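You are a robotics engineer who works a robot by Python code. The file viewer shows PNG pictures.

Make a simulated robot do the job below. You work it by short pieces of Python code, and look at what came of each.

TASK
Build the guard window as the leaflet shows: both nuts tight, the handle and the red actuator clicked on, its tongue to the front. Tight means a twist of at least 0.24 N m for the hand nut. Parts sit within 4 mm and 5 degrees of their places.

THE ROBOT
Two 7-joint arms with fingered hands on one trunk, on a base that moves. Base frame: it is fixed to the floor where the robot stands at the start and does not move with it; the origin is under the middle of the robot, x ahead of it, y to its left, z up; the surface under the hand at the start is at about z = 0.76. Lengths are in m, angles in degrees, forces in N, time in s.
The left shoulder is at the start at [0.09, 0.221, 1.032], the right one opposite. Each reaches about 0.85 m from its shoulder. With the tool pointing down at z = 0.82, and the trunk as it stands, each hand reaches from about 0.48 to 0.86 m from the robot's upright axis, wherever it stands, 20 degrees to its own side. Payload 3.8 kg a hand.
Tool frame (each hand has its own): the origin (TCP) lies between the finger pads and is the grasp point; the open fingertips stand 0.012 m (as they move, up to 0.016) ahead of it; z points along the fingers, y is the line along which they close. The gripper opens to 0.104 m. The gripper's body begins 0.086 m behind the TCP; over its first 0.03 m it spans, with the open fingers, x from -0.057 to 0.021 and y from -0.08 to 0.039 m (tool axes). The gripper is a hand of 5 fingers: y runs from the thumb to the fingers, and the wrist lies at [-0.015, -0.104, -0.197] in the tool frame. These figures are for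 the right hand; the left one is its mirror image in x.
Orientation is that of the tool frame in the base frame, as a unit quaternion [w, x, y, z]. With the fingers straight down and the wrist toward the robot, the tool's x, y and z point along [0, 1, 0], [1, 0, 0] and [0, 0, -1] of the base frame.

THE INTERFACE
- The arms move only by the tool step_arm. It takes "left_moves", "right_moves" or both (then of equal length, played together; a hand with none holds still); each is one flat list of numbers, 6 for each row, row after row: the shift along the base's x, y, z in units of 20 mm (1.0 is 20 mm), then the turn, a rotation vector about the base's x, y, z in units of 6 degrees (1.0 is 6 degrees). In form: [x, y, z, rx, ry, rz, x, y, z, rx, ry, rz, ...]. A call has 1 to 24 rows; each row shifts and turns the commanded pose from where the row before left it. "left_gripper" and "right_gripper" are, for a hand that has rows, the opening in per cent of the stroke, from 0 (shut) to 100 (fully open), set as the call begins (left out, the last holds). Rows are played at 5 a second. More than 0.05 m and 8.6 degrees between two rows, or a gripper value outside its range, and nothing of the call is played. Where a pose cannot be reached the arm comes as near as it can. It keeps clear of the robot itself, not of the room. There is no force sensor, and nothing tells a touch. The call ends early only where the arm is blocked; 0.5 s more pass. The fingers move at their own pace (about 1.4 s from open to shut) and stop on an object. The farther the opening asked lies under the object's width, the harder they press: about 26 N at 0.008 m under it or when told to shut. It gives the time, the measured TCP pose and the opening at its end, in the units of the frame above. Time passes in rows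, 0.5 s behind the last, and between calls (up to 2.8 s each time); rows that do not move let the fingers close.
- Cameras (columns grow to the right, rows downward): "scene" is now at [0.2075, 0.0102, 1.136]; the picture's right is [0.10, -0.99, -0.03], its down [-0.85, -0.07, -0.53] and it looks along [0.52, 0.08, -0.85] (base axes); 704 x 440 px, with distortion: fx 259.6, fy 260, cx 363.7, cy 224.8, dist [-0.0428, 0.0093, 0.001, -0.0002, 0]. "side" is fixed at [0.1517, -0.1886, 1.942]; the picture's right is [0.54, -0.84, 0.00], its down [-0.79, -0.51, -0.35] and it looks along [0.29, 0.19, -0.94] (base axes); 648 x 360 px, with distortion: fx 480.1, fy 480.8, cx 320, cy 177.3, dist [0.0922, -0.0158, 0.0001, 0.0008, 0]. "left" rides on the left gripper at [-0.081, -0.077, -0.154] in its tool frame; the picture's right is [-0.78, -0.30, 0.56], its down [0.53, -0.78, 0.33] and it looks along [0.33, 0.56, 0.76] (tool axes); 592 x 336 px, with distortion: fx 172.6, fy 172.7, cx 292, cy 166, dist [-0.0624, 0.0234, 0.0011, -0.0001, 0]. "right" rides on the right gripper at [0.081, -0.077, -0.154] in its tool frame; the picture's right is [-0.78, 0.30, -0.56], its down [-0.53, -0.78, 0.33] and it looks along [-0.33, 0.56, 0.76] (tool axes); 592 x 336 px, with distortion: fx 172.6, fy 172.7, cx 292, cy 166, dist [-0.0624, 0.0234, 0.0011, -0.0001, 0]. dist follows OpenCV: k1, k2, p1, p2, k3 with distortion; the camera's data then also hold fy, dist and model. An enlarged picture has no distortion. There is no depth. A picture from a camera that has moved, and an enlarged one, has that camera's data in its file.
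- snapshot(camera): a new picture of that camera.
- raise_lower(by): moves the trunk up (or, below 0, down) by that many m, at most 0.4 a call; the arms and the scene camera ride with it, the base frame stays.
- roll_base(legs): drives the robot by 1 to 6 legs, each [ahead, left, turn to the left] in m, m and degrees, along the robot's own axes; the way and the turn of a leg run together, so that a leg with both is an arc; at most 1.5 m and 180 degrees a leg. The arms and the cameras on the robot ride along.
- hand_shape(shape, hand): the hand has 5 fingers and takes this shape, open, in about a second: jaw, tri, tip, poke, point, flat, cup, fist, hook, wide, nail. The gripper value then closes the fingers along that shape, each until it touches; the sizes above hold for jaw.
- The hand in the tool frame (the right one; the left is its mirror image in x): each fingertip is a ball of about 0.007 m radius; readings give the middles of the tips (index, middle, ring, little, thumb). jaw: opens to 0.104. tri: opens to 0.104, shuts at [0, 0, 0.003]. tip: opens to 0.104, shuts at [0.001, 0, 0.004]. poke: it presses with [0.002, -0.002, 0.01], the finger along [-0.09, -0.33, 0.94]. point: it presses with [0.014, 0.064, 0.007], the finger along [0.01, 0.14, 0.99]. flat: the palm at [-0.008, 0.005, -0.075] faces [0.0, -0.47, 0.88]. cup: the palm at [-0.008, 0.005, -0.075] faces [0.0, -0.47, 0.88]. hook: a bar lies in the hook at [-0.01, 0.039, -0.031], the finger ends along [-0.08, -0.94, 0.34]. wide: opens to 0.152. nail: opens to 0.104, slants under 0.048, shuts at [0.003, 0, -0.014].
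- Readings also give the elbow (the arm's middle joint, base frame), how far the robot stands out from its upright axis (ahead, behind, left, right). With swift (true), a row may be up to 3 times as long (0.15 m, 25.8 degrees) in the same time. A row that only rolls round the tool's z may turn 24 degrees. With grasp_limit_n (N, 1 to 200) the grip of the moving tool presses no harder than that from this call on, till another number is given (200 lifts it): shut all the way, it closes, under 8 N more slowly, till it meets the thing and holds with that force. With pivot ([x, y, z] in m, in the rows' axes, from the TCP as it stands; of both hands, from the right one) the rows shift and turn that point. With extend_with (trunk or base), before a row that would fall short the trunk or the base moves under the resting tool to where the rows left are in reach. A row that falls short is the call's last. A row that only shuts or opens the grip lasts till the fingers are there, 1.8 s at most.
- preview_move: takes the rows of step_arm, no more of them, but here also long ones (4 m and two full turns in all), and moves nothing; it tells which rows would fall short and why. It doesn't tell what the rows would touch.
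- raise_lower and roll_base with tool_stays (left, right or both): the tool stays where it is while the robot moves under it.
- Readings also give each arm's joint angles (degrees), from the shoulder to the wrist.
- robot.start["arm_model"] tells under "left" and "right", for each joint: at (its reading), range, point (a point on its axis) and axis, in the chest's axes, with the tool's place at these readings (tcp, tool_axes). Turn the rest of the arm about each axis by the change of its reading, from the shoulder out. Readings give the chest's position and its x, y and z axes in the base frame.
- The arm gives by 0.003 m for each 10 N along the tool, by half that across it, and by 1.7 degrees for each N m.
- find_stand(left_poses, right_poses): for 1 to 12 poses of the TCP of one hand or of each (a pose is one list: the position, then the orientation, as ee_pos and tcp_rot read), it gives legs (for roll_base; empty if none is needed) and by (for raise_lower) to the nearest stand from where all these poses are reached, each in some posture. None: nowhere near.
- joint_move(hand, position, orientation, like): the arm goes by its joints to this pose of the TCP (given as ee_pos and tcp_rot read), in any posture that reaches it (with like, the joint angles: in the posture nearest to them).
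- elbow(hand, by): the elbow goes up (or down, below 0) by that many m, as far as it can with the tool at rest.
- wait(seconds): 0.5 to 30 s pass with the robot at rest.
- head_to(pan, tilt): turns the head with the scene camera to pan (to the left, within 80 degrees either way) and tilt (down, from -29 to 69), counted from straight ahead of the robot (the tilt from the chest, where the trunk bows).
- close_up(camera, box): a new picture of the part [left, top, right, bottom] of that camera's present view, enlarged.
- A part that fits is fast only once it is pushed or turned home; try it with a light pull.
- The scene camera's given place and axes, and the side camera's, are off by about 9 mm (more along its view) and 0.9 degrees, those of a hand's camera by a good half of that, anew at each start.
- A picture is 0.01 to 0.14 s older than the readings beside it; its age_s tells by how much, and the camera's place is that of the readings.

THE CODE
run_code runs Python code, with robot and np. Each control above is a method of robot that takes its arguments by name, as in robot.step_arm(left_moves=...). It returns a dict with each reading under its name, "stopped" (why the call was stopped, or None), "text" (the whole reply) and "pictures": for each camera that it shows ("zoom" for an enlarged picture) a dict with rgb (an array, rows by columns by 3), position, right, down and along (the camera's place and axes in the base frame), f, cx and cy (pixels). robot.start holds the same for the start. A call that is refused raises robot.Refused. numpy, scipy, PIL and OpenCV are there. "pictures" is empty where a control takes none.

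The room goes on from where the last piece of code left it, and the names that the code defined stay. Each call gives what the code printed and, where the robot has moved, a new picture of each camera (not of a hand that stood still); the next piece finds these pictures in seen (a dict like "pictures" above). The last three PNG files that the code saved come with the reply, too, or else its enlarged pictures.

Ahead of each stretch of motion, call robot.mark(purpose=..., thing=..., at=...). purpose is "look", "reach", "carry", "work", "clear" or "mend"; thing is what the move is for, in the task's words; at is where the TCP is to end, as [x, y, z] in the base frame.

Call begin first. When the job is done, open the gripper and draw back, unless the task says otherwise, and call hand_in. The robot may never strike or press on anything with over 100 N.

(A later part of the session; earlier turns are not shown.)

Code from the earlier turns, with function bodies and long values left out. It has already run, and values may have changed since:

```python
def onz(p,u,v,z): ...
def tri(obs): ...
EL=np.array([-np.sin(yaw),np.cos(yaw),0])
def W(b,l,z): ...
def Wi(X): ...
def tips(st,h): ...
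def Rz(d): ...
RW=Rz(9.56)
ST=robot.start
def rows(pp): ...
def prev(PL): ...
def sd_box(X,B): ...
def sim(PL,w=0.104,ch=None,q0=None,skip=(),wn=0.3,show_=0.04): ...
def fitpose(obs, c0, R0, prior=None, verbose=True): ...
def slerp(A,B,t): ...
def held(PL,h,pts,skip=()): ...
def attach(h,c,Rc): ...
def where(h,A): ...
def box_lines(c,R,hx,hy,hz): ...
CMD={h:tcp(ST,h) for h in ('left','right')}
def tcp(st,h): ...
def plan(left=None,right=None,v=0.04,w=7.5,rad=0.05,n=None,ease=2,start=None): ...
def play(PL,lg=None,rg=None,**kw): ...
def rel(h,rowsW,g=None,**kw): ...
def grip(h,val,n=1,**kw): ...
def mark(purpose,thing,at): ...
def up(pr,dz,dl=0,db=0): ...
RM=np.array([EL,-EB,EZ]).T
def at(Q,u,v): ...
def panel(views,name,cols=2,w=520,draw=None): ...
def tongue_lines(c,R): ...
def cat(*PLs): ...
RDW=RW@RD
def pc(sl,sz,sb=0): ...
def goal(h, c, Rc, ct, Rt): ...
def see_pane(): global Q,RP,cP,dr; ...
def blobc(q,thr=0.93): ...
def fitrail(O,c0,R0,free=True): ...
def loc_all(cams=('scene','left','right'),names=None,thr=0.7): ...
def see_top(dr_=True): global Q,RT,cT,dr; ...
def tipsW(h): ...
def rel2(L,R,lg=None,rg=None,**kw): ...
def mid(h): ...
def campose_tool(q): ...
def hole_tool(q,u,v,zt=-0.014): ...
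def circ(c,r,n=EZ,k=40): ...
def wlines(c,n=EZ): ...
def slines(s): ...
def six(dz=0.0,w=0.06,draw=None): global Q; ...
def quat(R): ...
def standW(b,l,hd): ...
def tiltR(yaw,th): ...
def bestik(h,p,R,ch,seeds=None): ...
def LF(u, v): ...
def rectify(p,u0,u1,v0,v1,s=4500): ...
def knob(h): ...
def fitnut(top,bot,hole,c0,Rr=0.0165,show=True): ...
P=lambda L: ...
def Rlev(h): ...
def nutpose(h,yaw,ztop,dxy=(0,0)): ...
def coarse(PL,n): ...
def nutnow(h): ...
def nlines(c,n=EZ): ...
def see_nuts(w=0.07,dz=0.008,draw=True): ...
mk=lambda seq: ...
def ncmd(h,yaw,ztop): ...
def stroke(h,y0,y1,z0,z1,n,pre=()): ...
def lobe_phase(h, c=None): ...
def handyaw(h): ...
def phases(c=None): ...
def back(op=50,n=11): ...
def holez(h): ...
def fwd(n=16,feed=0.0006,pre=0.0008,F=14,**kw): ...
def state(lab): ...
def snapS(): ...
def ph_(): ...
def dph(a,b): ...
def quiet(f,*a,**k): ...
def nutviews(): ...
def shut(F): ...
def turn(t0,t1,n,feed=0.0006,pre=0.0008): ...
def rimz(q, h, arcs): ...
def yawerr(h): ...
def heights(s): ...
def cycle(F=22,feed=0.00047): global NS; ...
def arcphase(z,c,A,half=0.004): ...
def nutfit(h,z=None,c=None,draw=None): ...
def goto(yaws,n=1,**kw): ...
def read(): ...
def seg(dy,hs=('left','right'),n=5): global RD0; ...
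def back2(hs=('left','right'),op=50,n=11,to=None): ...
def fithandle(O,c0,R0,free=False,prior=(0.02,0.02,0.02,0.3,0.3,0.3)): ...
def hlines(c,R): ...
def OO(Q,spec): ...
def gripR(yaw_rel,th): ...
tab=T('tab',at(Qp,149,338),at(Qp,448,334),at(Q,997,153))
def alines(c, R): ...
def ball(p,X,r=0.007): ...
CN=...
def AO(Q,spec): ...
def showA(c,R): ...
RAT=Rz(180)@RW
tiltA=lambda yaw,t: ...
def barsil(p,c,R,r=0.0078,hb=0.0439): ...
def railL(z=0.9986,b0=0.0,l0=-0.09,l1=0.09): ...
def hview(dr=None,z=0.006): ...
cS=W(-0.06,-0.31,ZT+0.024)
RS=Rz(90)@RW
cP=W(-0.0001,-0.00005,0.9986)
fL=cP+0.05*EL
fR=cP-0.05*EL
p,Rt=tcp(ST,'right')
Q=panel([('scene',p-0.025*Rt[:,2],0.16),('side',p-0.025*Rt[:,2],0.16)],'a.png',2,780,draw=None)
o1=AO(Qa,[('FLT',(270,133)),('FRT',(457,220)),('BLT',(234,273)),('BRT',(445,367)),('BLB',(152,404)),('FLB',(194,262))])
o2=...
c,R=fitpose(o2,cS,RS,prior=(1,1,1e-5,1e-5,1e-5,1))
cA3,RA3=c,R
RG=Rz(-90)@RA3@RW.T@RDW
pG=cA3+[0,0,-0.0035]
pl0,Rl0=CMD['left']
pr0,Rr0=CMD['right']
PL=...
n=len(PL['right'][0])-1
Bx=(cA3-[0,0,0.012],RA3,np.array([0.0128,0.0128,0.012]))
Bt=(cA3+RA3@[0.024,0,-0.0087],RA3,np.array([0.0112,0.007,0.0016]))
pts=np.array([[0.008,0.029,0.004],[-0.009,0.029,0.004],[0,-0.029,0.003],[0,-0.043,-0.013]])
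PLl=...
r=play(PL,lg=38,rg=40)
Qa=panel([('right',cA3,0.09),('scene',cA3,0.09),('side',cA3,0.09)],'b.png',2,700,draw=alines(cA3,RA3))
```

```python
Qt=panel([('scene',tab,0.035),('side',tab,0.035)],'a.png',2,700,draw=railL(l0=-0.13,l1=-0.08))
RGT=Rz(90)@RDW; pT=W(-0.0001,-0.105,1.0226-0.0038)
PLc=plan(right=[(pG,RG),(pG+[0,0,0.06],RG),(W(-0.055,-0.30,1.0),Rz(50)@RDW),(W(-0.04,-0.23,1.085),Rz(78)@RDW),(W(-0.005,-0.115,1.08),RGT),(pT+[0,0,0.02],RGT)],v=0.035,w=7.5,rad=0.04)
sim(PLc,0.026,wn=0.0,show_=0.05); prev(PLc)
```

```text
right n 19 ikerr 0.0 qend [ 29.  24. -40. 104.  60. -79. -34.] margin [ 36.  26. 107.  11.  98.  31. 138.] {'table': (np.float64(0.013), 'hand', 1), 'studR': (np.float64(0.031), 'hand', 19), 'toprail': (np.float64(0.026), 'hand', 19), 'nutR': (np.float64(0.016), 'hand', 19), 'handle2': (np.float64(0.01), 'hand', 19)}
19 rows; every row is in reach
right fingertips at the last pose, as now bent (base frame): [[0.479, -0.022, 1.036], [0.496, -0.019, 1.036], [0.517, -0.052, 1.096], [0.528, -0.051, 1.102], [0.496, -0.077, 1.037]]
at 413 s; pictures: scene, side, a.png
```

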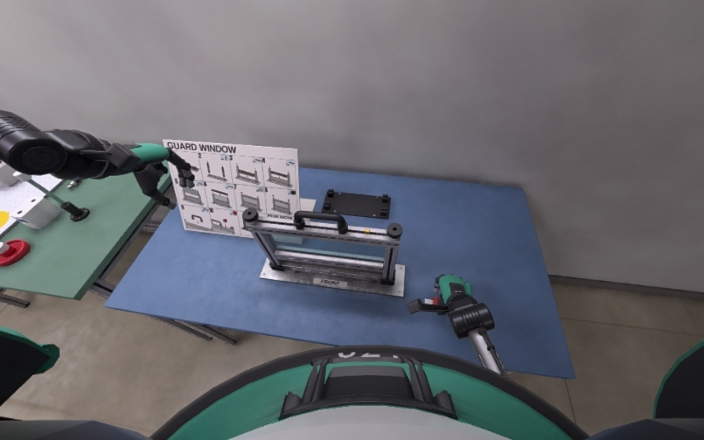

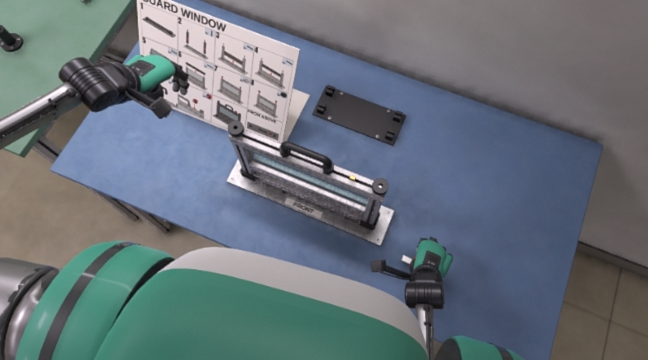

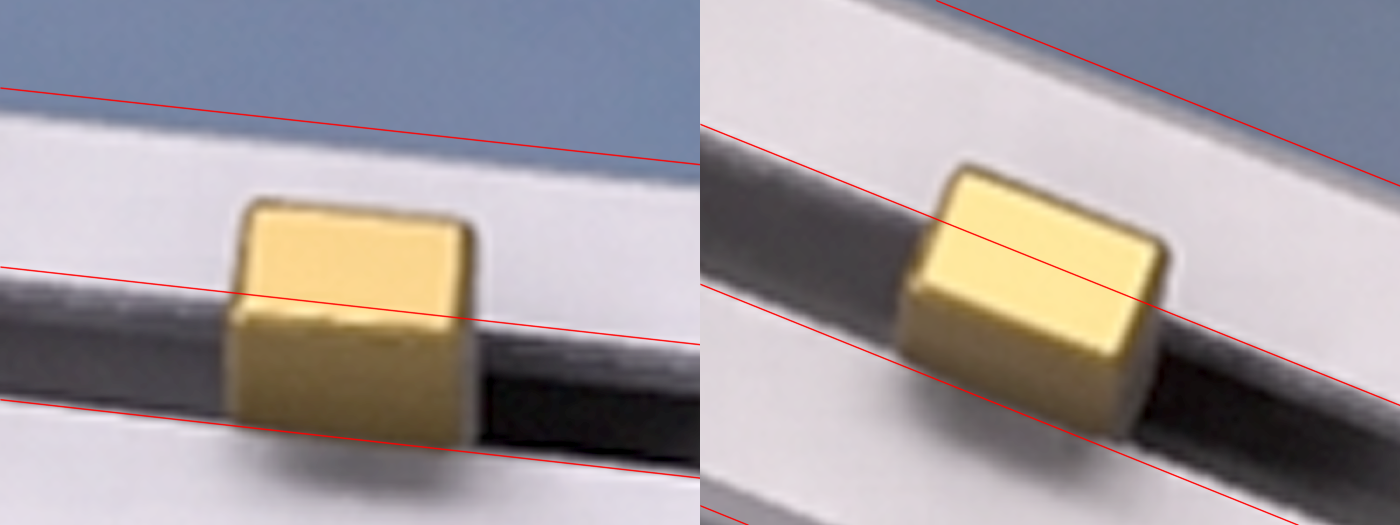

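```python
for u,v in ((350,264),(1040,260)):
    print((Wi(onz(*at(Qt,u,v),1.0086))*1000).round(1))
r=rel('right',[[0.2,0.1,-6],[0.2,0.1,-6.5],[0,0,-4.7]])
print(tipsW('right').round(1))
r=grip('right',0,grasp_limit_n=8)
print(tipsW('right').round(1))
loc_all(('scene','right'))
Qa=panel([('right',cA3,0.09),('scene',cA3,0.09),('side',cA3,0.09)],'b.png',2,700,draw=alines(cA3,RA3))
```

```text
[  -0.2 -104.8 1008.6]
[   0.2 -104.3 1008.6]
right t 413.8 TCP W [ -58.  -309.9  780.8] meas-cmd mm [ 0.4 -0.8  1.8] deg [-0.26 -0.38 -0.09] w 0.041 q [-26, 8, -11, 100, -20, -40, 36] elbW [-0.45  -0.425  1.1  ] chest z 1.3748
[[ -29.5 -303.3  776.5]
 [ -30.7 -319.8  777.7]
 [ -66.5 -333.9  836.7]
 [ -67.9 -344.9  842.3]
 [ -86.9 -308.5  776.9]]
right t 415.2 TCP W [ -58.1 -309.9  780.7] meas-cmd mm [ 0.2 -0.8  1.7] deg [-0.24 -0.37 -0.08] w 0.0207 q [-26, 8, -11, 100, -20, -40, 36] elbW [-0.45  -0.425  1.1  ] chest z 1.3747
[[0.0087, 0.0157, 0.0042], [-0.0082, 0.0162, 0.0046], [-0.0248, -0.0072, -0.0568], [-0.0354, -0.0081, -0.0639], [0.0001, -0.0208, 0.0034]]
[[ -42.  -301.9  776.6]
 [ -42.3 -318.8  776.2]
 [ -66.8 -334.1  837.5]
 [ -68.2 -344.6  844.7]
 [ -78.9 -308.9  777.2]]
0 scene pFL 1.14 [0.3 0.2] | 1 scene pFR 1.33 [-0.1 -0.1] | 2 scene pBR 1.16 [-0.1 -0.3] | 3 scene rFL 0.9 [ 0.2 -0.1] | 4 scene rFR 0.78 [ 0.3 -0.2] | 5 scene rBL 0.79 [0.1 0. ] | 6 scene rBR 0.84 [ 0.2 -0.1] | 7 right pFR 1.33 [-8.8  5.4] | 8 right pBR 1.15 [-7.7  3.3] | 
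scene shift W mm [ 0.  -0.2  0.1] rot W [0.02 0.01 0.  ] res [-0.  -0.3  0.3 -0.1  0.3  0.3 -0.   0.1 -0.4  0.1 -0.  -0.2 -0.2  0.1]
right shift W mm [ 1.  -0.5  0.8] rot W [-0.01 -0.03 -0.1 ] res [-0.3 -0.2  0.4  0.2]
at 415 s; pictures: scene, right, side, b.png
```

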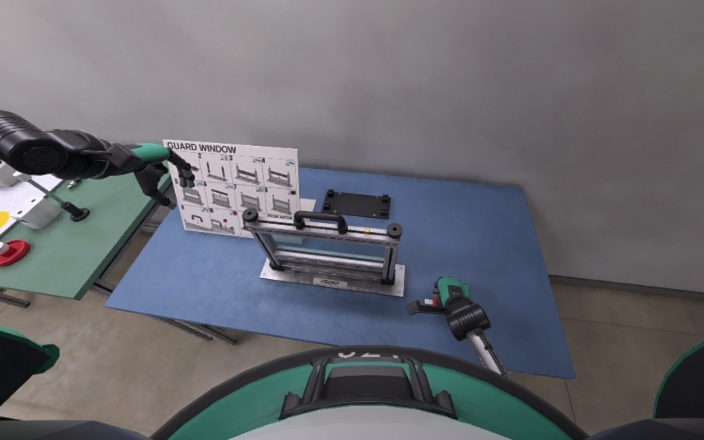

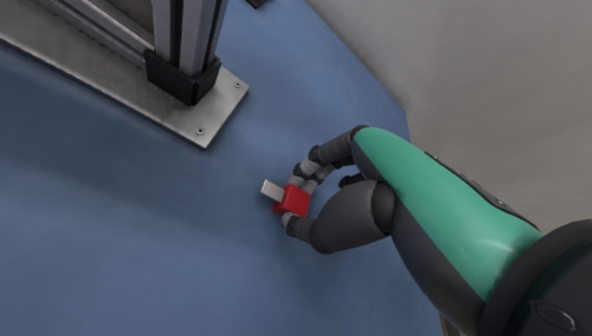

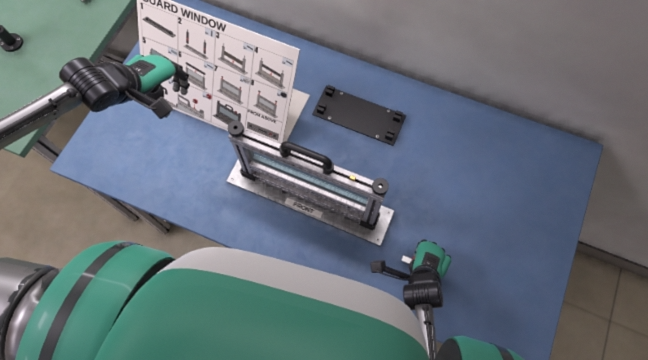

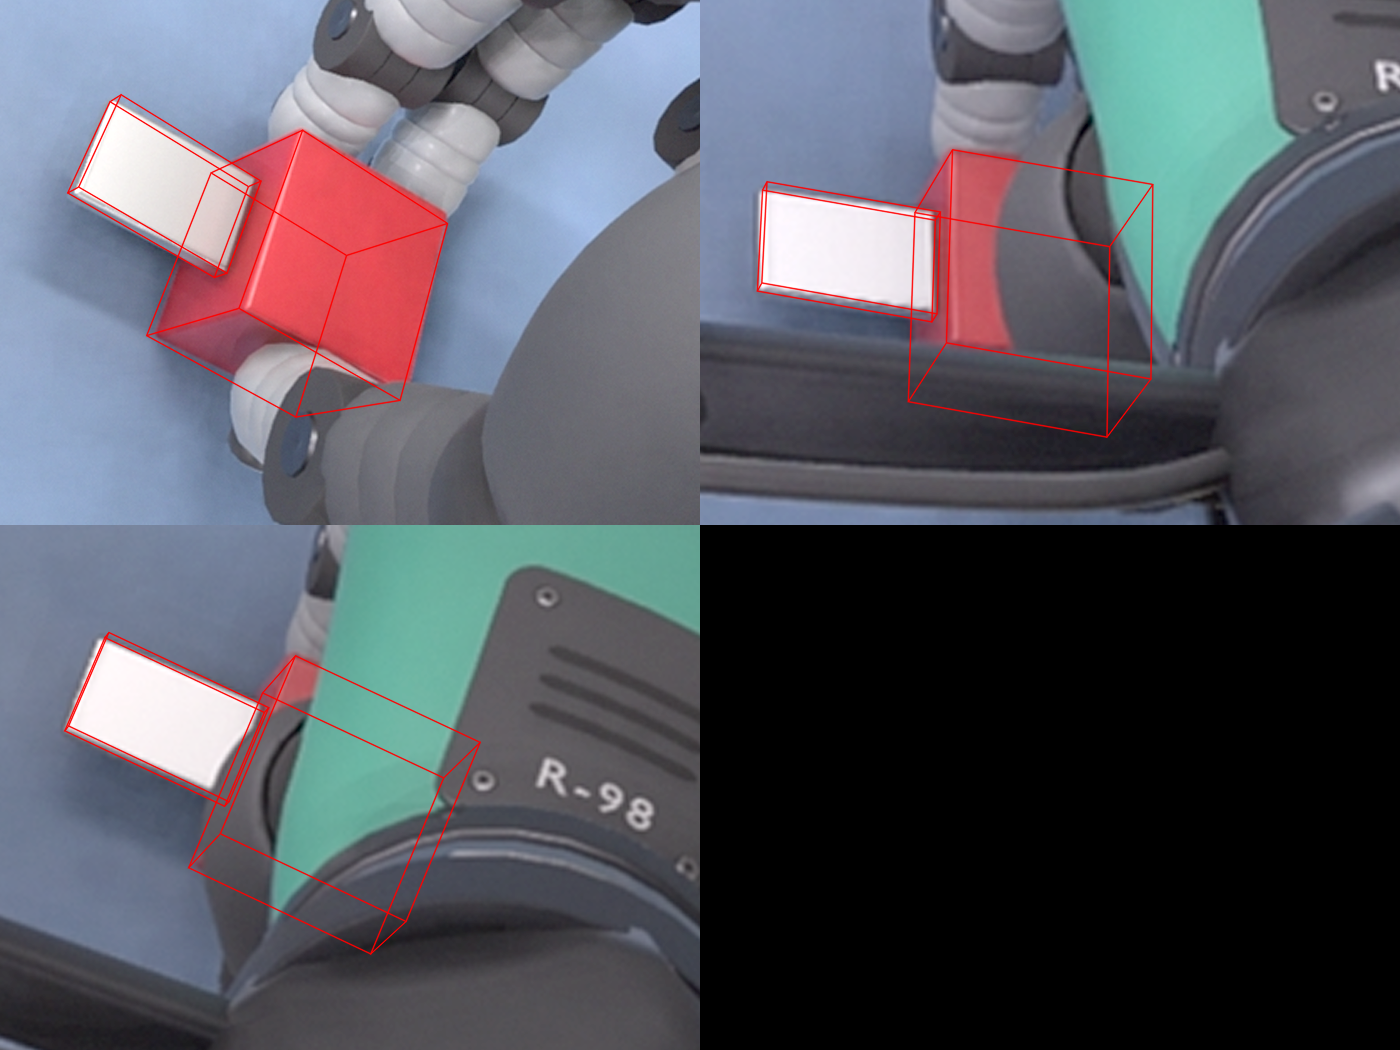

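```python
AA=attach('right',cA3,RA3)
cAT=W(-0.0001,-0.1049,1.0226)
gT=goal('right',cA3,RA3,cAT,RAT); p0,R0=CMD['right']
PLc=plan(right=[(p0+[0,0,0.05],R0),(W(-0.055,-0.30,1.0),slerp(R0,gT[1],0.55)),(W(-0.04,-0.235,1.085),slerp(R0,gT[1],0.85)),(gT[0]+[0,0,0.06]-0.008*EL,gT[1]),(gT[0]+[0,0,0.0175],gT[1])],v=0.035,w=7.5,rad=0.035,n=22)
sim(PLc,0.026,wn=0.0,show_=0.05)
held(PLc,'right',[AA[0]+AA[1]@np.array(v) for v in CN.values()]+[AA[0]+AA[1]@np.array([0.035,0,-0.01])],skip=('table',))
pv=prev(PLc)
if 'every row is in reach' in pv['text']:
    mark('carry','red actuator',gT[0])
    r=play(PLc); print(r['stopped'])
    loc_all(); c2,R2=where('right',AA); showA(c2,R2)
    p,Rt=tcp(ST,'right'); print(((np.array(tips(ST,'right'))-p)@Rt*1000).round(1))
    TABL=box_lines(W(-0.0001,-0.1049,1.0036),RW,0.004,0.006,0.005)
    Qa=panel([('right',c2-[0,0,0.018],0.08),('scene',c2-[0,0,0.018],0.08),('side',c2-[0,0,0.018],0.08)],'b.png',2,700,draw=alines(c2,R2)+TABL)
    Qa=panel([('right',c2-[0,0,0.018],0.08),('scene',c2-[0,0,0.018],0.08),('side',c2-[0,0,0.018],0.08)],'a.png',2,700,draw=None)
```

```text
right n 22 ikerr 0.0 qend [ 31.  26. -43. 104.  61. -77. -33.] margin [ 37.  31. 104.  10.  97.  34. 136.] {'table': (np.float64(0.005), 'hand', 0), 'studR': (np.float64(0.031), 'hand', 22), 'pane': (np.float64(0.049), 'hand', 22), 'toprail': (np.float64(0.023), 'hand', 22), 'nutR': (np.float64(0.016), 'hand', 22), 'handle2': (np.float64(0.01), 'hand', 22)}
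held {'studR': (0.042, 21), 'pane': (0.043, 22), 'toprail': (0.015, 22), 'nutR': (0.028, 21), 'handle2': (0.033, 22)}
22 rows; every row is in reach
right fingertips at the last pose, as now bent (base frame): [[0.48, -0.034, 1.033], [0.497, -0.03, 1.033], [0.517, -0.051, 1.095], [0.528, -0.05, 1.1], [0.495, -0.069, 1.034]]
right t 420.1 TCP W [  -0.6 -104.2 1036.5] meas-cmd mm [-0.3  0.3  1.1] deg [ 0.35 -0.16  0.  ] w 0.0201 q [32, 27, -44, 104, 62, -76, -33] elbW [-0.179 -0.467  1.156] chest z 1.3748
None
0 scene pFL 1.13 [0.3 0.1] | 1 scene pFR 1.27 [-0.1 -0.2] | 2 scene pBR 1.17 [-0.1 -0.4] | 3 scene rFL 0.88 [ 0.2 -0. ] | 4 scene rFR 0.81 [ 0.2 -0.2] | 5 scene rBL 0.77 [0.2 0.1] | 6 left pFL 1.13 [-0.   0.3] | 7 left pBL 1.07 [-0.2  0.4] | 8 left rFL 0.84 [-1.1  0.5] | 9 left rFR 0.93 [-2.   0.6] | 10 left rBL 0.73 [-1.2  1. ] | 11 left rBR 0.83 [-2.1  0.9] | 12 right pFL 0.83 [-3.  -5.1] | 13 right pFR 1.27 [-5.1 -8.7] | 14 right pBR 1.29 [-4.9 -7.9] | 15 right rFL 0.82 [-3.6 -5. ] | 16 right rFR 0.99 [-4.5 -5.9] | 17 right rBR 0.83 [-4.7 -5.8] | 
scene shift W mm [-0.1 -0.2  0.2] rot W [ 0.02  0.01 -0.  ] res [ 0.  -0.3  0.2 -0.1  0.2  0.3 -0.1  0.1 -0.3  0.2 -0.1 -0.2]
left shift W mm [-0.1  0.   0.2] rot W [ 0.   -0.01 -0.1 ] res [-0.1 -0.1 -0.1  0.1 -0.1  0.2  0.1  0.  -0.1 -0.2  0.3  0. ]
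right shift W mm [ 1.8 -1.1  0.3] rot W [-0.07 -0.12 -0.01] res [ 0.1 -0.1  0.2  0.3 -0.  -0.1 -0.4  0.1  0.   0.   0.2  0.1]
top W [   0.1 -107.2 1039.7] bottom W [   0.1 -107.2 1015.7] yaw -179.9 tongue up -0.1 left side up 0.1
[[  8.8  15.4   4.2]
 [ -9.4  16.    4.1]
 [-25.6  -4.6 -65.4]
 [-35.3  -5.9 -70.1]
 [ -1.  -20.2   2.7]]
at 420 s; pictures: scene, right, side, b.png, a.png
```

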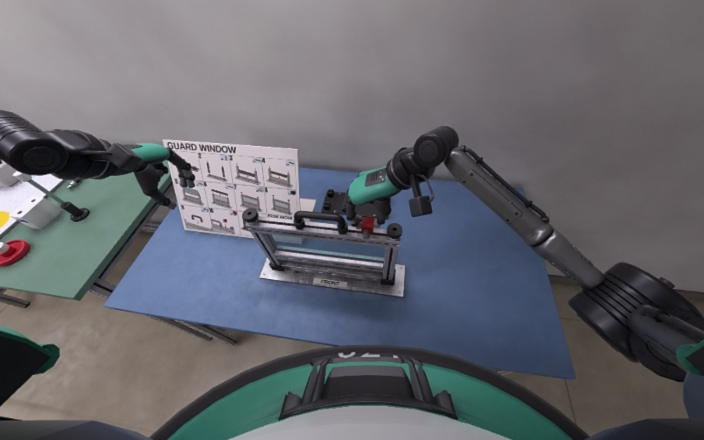

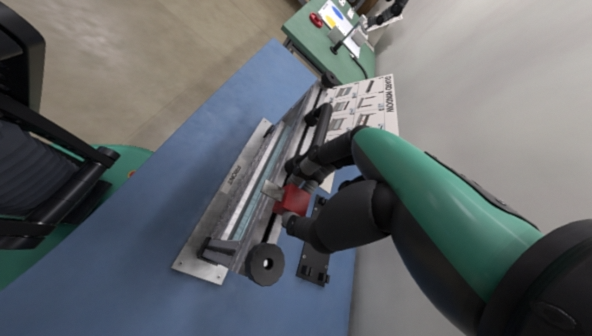

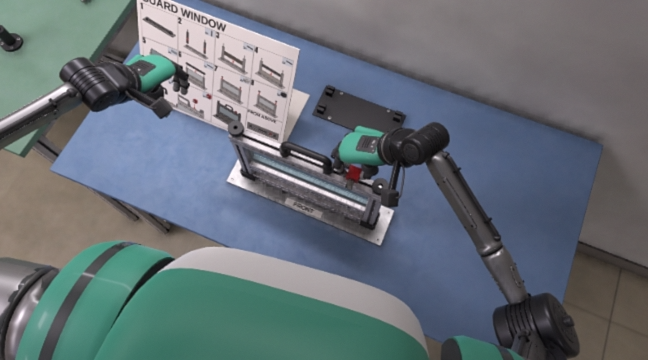

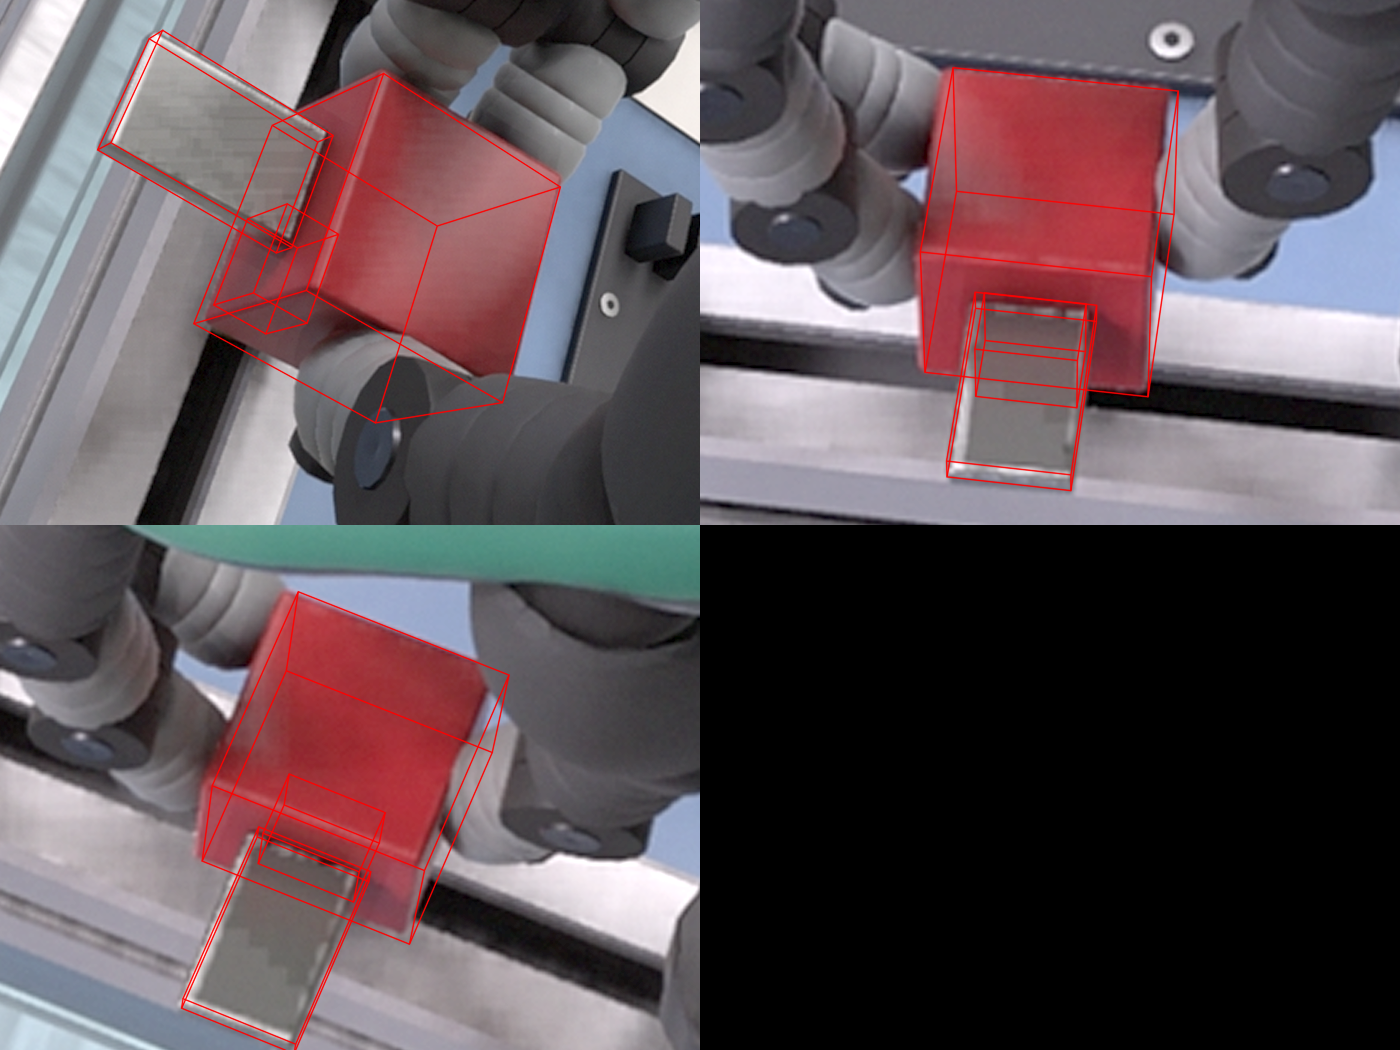

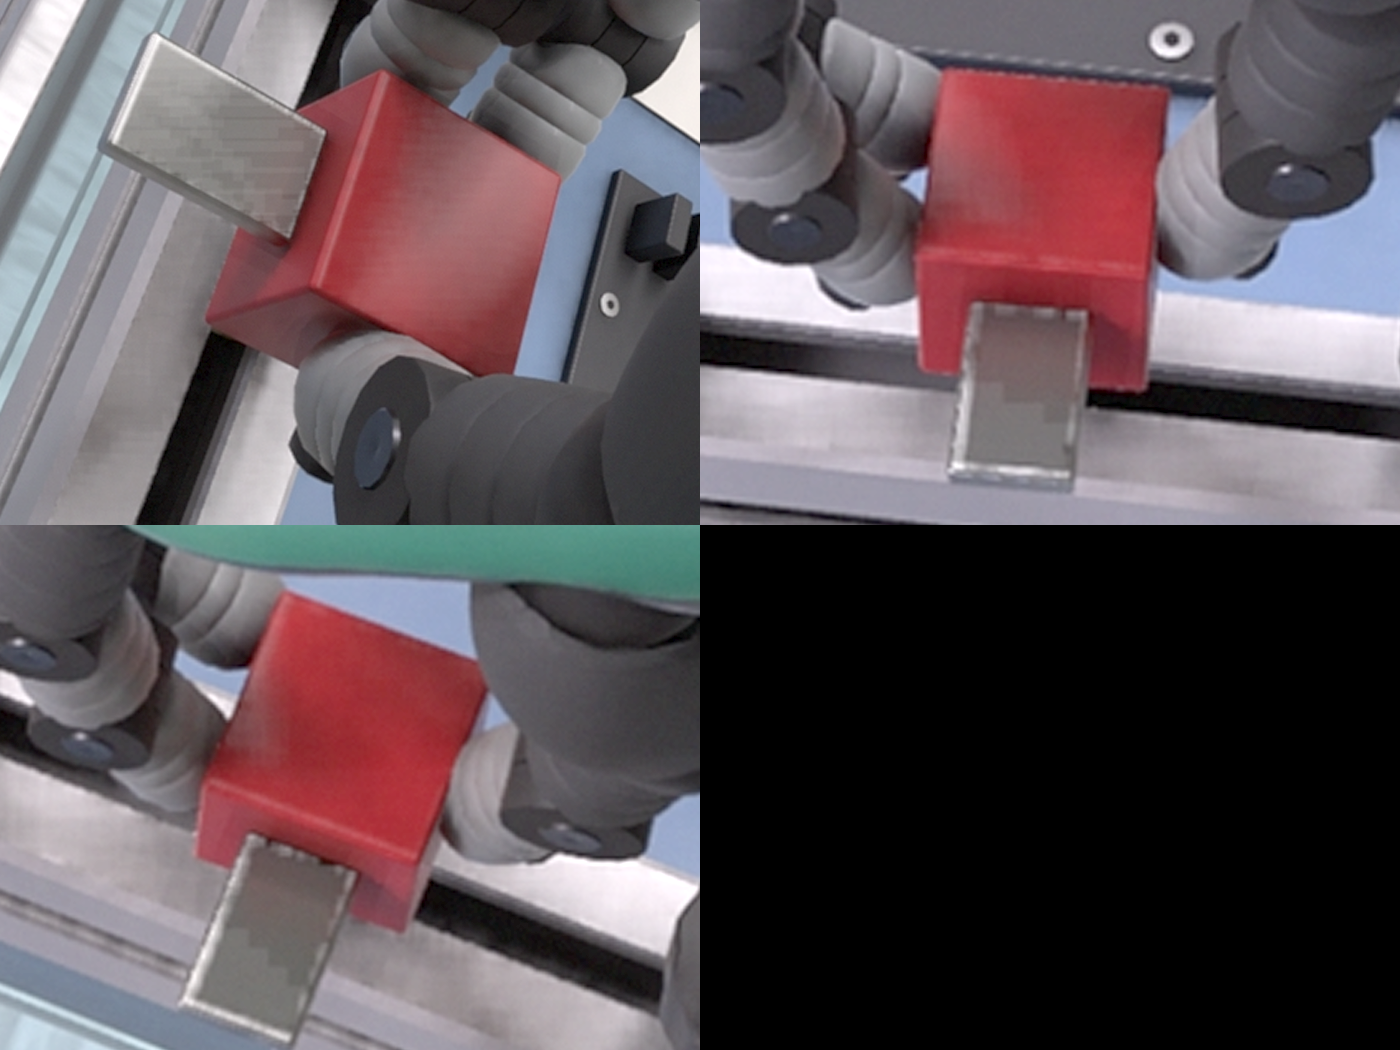

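```python
o1=AO(Qa,[('FRT',(382,69)),('BRT',(562,178)),('FLT',(312,288)),('FLB',(205,323))])
o2=AO(Qa,[('BRT',(943,69)),('BLT',(1169,88)),('FRT',(917,251)),('FLT',(1146,271)),('FRB',(921,373)),('FLB',(1146,391))])
o3=AO(Qa,[('BRT',(286,591)),('BLT',(491,666)),('FRT',(204,780)),('FLT',(417,862)),('FRB',(195,857)),('FLB',(403,933))])
for o in (o1+o2,o2+o3,o1+o3,o1+o2+o3):
    c,R=fitpose(o,c2,R2); showA(c,R)
cA4,RA4=c,R
Qz=panel([('right',W(0,-0.135,0.9986),0.06),('scene',W(0,-0.135,0.9986),0.06)],'a.png',2,600,draw=railL(l0=-0.15,l1=-0.11))
```

```text
d mm [ 0.1926  0.881  -0.1791] deg [-0.2048 -0.3965  1.4872] res mm [0.2 0.1 0.1 0.6 0.2 0.4 0.2 0.1 0.1 0.1]
top W [   0.4 -106.3 1039.5] bottom W [   0.6 -106.5 1015.5] yaw -178.4 tongue up -0.4 left side up 0.4
d mm [ 0.2906  1.1914 -0.5105] deg [-0.3376 -0.0522  1.3399] res mm [0.3 0.4 0.5 0.2 0.2 0.4 0.4 0.9 0.4 0.3 0.3 0.5]
top W [   0.6 -106.1 1039.2] bottom W [   0.6 -106.2 1015.2] yaw -178.6 tongue up -0.1 left side up 0.5
d mm [ 0.5194  1.5925 -1.2569] deg [-0.031  -0.7685  1.4919] res mm [0.1 0.3 0.1 0.4 0.6 0.6 0.3 0.  0.1 0.1]
top W [   0.9 -105.7 1038.5] bottom W [   1.2 -105.8 1014.5] yaw -178.4 tongue up -0.8 left side up 0.3
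d mm [ 0.3412  1.2074 -0.6035] deg [-0.1837 -0.4189  1.4524] res mm [0.1 0.1 0.  0.5 0.4 0.5 0.5 0.2 0.3 0.4 0.5 0.9 0.4 0.3 0.2 0.5]
top W [   0.6 -106.  1039.1] bottom W [   0.8 -106.2 1015.1] yaw -178.5 tongue up -0.5 left side up 0.4
at 420 s; pictures: a.png
```

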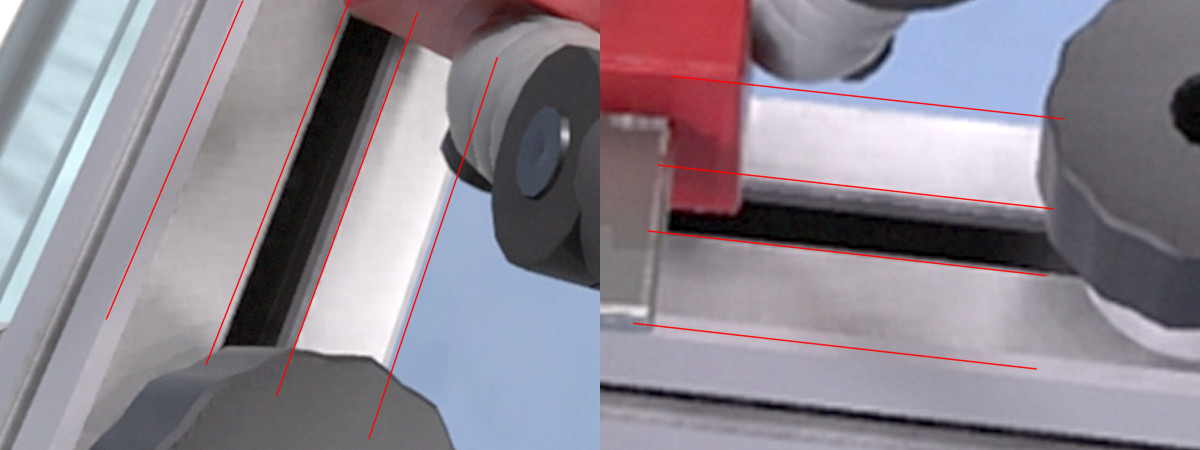

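```python
AA=attach('right',cA4,RA4)
cb=W(0.0006,-0.1063,1.0152)
g=goal('right',cb,Rz(1.5)@RAT,W(0.0,-0.1048,1.0152),RAT)
PL={'right':mk([CMD['right'],up(g,-0.001),up(g,-0.0035),up(g,-0.006),up(g,-0.008),up(g,-0.0098)])}
r=play(PL)
loc_all(('scene','right')); c2,R2=where('right',AA); showA(c2,R2)
ct=W(0,-0.1048,1.0054+0.024)
Qa=panel([('right',ct-[0,0,0.018],0.08),('scene',ct-[0,0,0.018],0.08),('side',ct-[0,0,0.018],0.08),('right',W(0,-0.14,1.025),0.08)],'a.png',2,700,draw=alines(ct,RAT))
```

```text
right t 421.5 TCP W [  -1.4 -103.2 1028.6] meas-cmd mm [-0.5 -0.2  3. ] deg [ 0.33 -0.31 -0.05] w 0.0192 q [31, 27, -44, 104, 61, -74, -32] elbW [-0.184 -0.466  1.152] chest z 1.3748
0 scene pFL 1.15 [0.3 0.1] | 1 scene pFR 1.32 [-0.  -0.2] | 2 scene pBR 1.17 [-0.1 -0.4] | 3 scene rFL 0.88 [ 0.2 -0.1] | 4 scene rFR 0.8 [ 0.3 -0.3] | 5 scene rBL 0.8 [0.1 0.1] | 6 right pFL 0.86 [-2.6 -5.5] | 7 right pFR 1.27 [ -2.2 -11.1] | 8 right pBR 1.32 [ -2.5 -10.5] | 9 right rFL 0.8 [-2.9 -6.3] | 10 right rFR 0.94 [-3.4 -7.7] | 11 right rBR 0.86 [-3.8 -7.6] | 
scene shift W mm [-0.1 -0.2  0.2] rot W [ 0.02  0.01 -0.  ] res [ 0.  -0.2  0.2 -0.1  0.2  0.2 -0.1  0.  -0.3  0.3 -0.  -0.2]
right shift W mm [ 1.6 -1.8  0.6] rot W [-0.08 -0.07 -0.05] res [ 0.4 -0.2  0.3  0.3 -0.2  0.1 -0.4  0.1 -0.  -0.   0.1 -0.1]
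top W [   0.2 -105.6 1030.4] bottom W [   0.4 -105.8 1006.4] yaw 180.0 tongue up -0.5 left side up 0.4
at 422 s; pictures: scene, right, side, a.png
```

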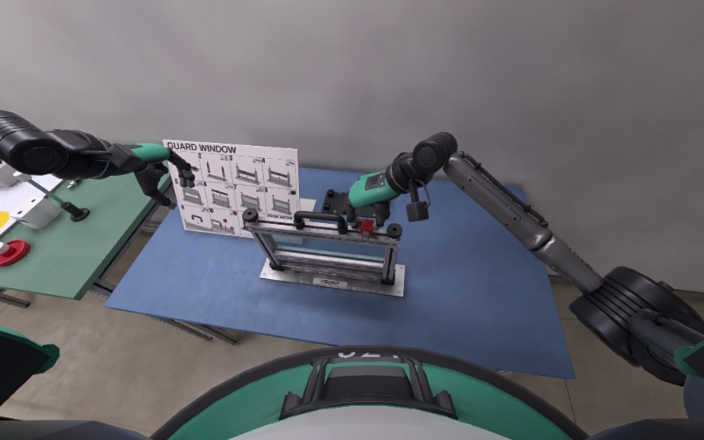

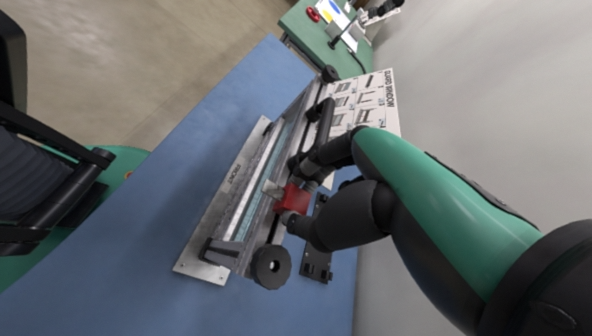

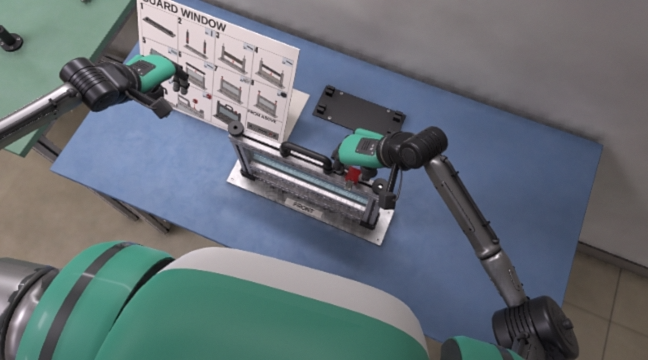

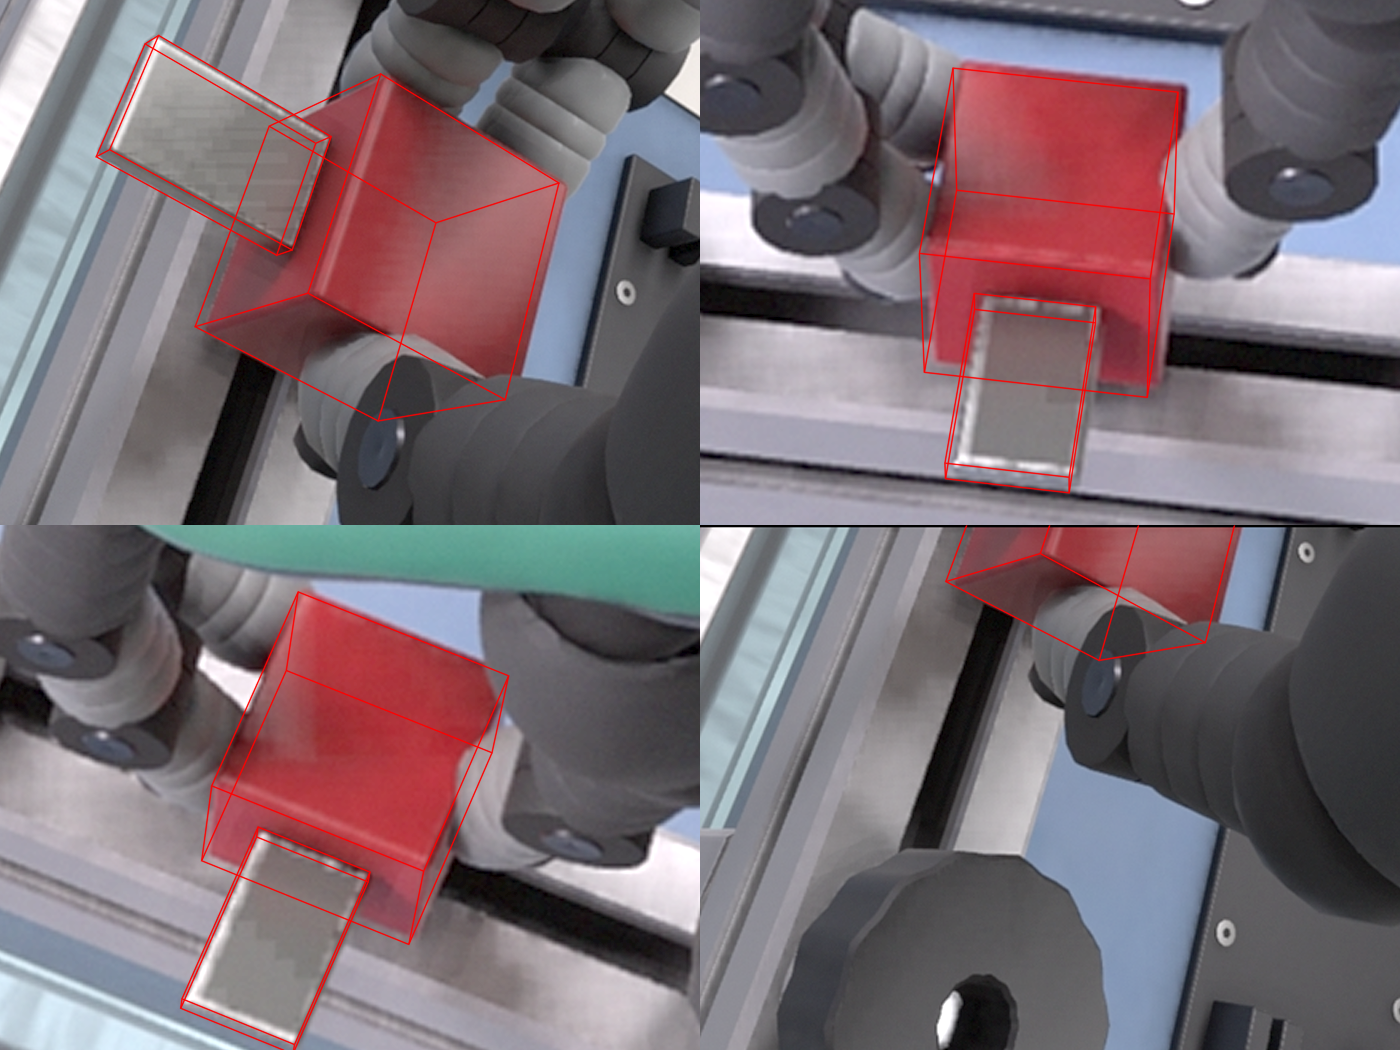

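```python
Qa=panel([('right',ct-[0,0,0.012],0.06),('scene',ct-[0,0,0.012],0.06),('side',ct-[0,0,0.012],0.06)],'a.png',2,760,draw=None)
p,Rt=tcp(ST,'right'); print(((np.array(tips(ST,'right'))-p)@Rt*1000).round(1))
```

```text
[[  9.5  14.6   4.3]
 [ -9.   14.7   2.7]
 [-25.6  -4.6 -65.4]
 [-35.3  -5.9 -70.1]
 [  0.8 -19.2   2.6]]
at 422 s; pictures: a.png
```

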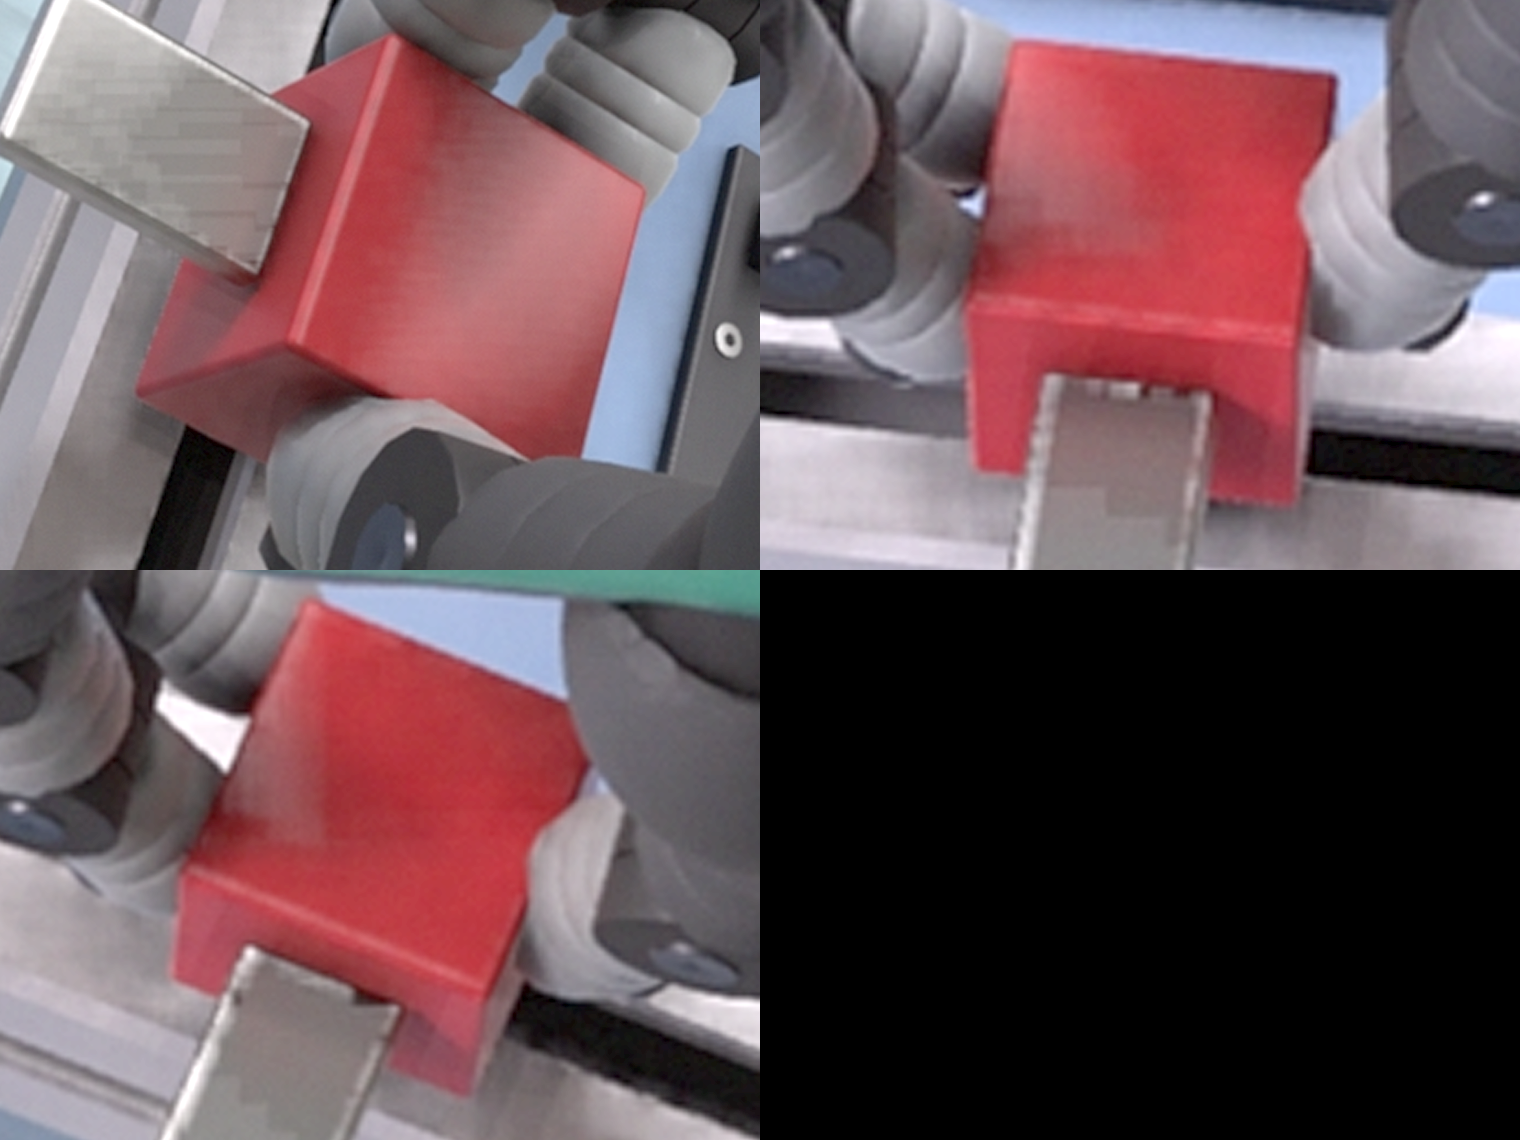

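```python
o1=AO(Qa,[('FRT',(391,30)),('BRT',(647,188)),('FLT',(295,345)),('FLB',(134,394))])
o2=AO(Qa,[('BRT',(1012,38)),('BLT',(1339,73)),('FRT',(966,301)),('FLT',(1298,336)),('FRB',(973,470)),('FLB',(1298,506))])
o3=AO(Qa,[('BRT',(309,598)),('FRT',(181,870)),('FLT',(487,992)),('FRB',(170,979)),('FLB',(470,1098))])
for o in (o1+o2,o2+o3,o1+o3,o1+o2+o3):
    c,R=fitpose(o,c2,R2); showA(c,R)
cA4,RA4=c,R
Qz=panel([('right',W(0,-0.135,0.9986),0.06),('scene',W(0,-0.135,0.9986),0.06),('scene',fR+[0,0,0.006],0.06),('right',fR+[0,0,0.006],0.06)],'a.png',2,600,draw=railL(l0=-0.15,l1=-0.11)+hlines(cP,RM))
```

```text
d mm [-0.6138 -0.3652  1.7409] deg [-0.116   0.318   0.0689] res mm [0.2 0.1 0.3 0.5 0.3 0.5 0.1 0.  0.2 0.2]
top W [  -0.4 -105.9 1032.1] bottom W [  -0.4 -106.1 1008.1] yaw -180.0 tongue up -0.2 left side up 0.4
d mm [0.0177 0.0531 0.5677] deg [-0.1919  0.3393 -0.2316] res mm [0.3 0.5 0.3 0.4 0.2 0.5 0.5 0.5 0.5 0.4 0.4]
top W [   0.3 -105.6 1031. ] bottom W [   0.3 -105.8 1007. ] yaw 179.7 tongue up -0.1 left side up 0.5
d mm [-0.0489  0.4609  0.5869] deg [-0.2835  0.1466  0.0175] res mm [0.2 0.1 0.2 0.2 0.5 0.2 0.1 0.1 0.1]
top W [   0.3 -105.2 1031. ] bottom W [   0.4 -105.4 1007. ] yaw 180.0 tongue up -0.3 left side up 0.6
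d mm [-0.2661  0.0102  1.1233] deg [-0.1791  0.215  -0.116 ] res mm [0.3 0.1 0.2 0.4 0.4 0.6 0.4 0.4 0.2 0.5 0.4 0.5 0.5 0.4 0.4]
top W [  -0.  -105.6 1031.5] bottom W [   0.1 -105.8 1007.5] yaw 179.9 tongue up -0.3 left side up 0.5
at 422 s; pictures: a.png
```

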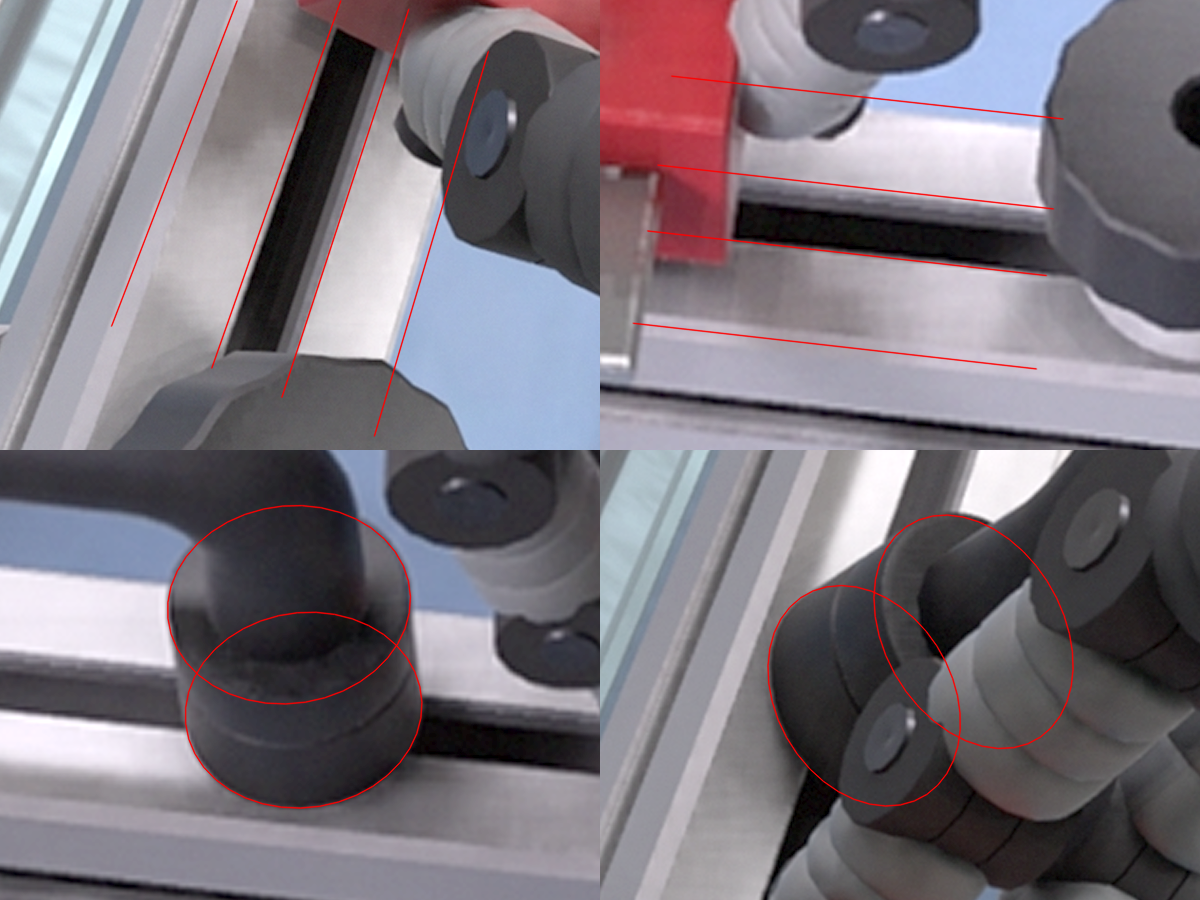

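```python
r=rel('right',[[0,0.4,2.2],[0,0.9,0.3],[0,0,-1.3],[0,0,-1.6],[0,0,-1.6]])
loc_all(('scene','right')); c2,R2=where('right',AA); showA(c2,R2)
ct=W(0,-0.1048,1.0034+0.024)
Qa=panel([('right',ct-[0,0,0.012],0.06),('scene',ct-[0,0,0.012],0.06),('side',ct-[0,0,0.012],0.06),('right',W(0,-0.14,1.025),0.08)],'a.png',2,700,draw=alines(ct,RAT))
```

```text
right t 422.8 TCP W [  -0.3 -101.7 1024.3] meas-cmd mm [ 0.6 -0.   0.7] deg [ 0.33 -0.23 -0.07] w 0.0187 q [31, 26, -45, 104, 60, -74, -32] elbW [-0.182 -0.466  1.153] chest z 1.3748
0 scene pFL 1.13 [ 0.3 -0. ] | 1 scene pFR 1.27 [-0.1 -0.2] | 2 scene pBR 1.16 [-0.  -0.4] | 3 scene rFL 0.89 [ 0.2 -0.1] | 4 scene rFR 0.81 [ 0.3 -0.3] | 5 scene rBL 0.77 [0.2 0. ] | 6 right pFL 0.9 [-2.2 -5. ] | 7 right pFR 1.29 [ -2.  -11.6] | 8 right pBR 1.31 [ -2.6 -10.9] | 9 right rFL 0.81 [-3.1 -6.2] | 10 right rFR 0.99 [-3.8 -7.6] | 11 right rBR 0.84 [-4.3 -7.3] | 
scene shift W mm [-0.1 -0.2  0.1] rot W [ 0.02  0.01 -0.  ] res [ 0.  -0.2  0.2 -0.1  0.2  0.3 -0.2  0.1 -0.3  0.2 -0.1 -0.2]
right shift W mm [ 1.5 -1.9  0.8] rot W [-0.08 -0.08 -0.01] res [ 0.2 -0.3  0.2  0.4 -0.2  0.  -0.3  0.4 -0.  -0.1  0.2 -0.1]
top W [   0.3 -104.  1026.9] bottom W [   0.5 -104.2 1002.9] yaw 180.0 tongue up -0.5 left side up 0.4
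at 423 s; pictures: scene, right, side, a.png
```

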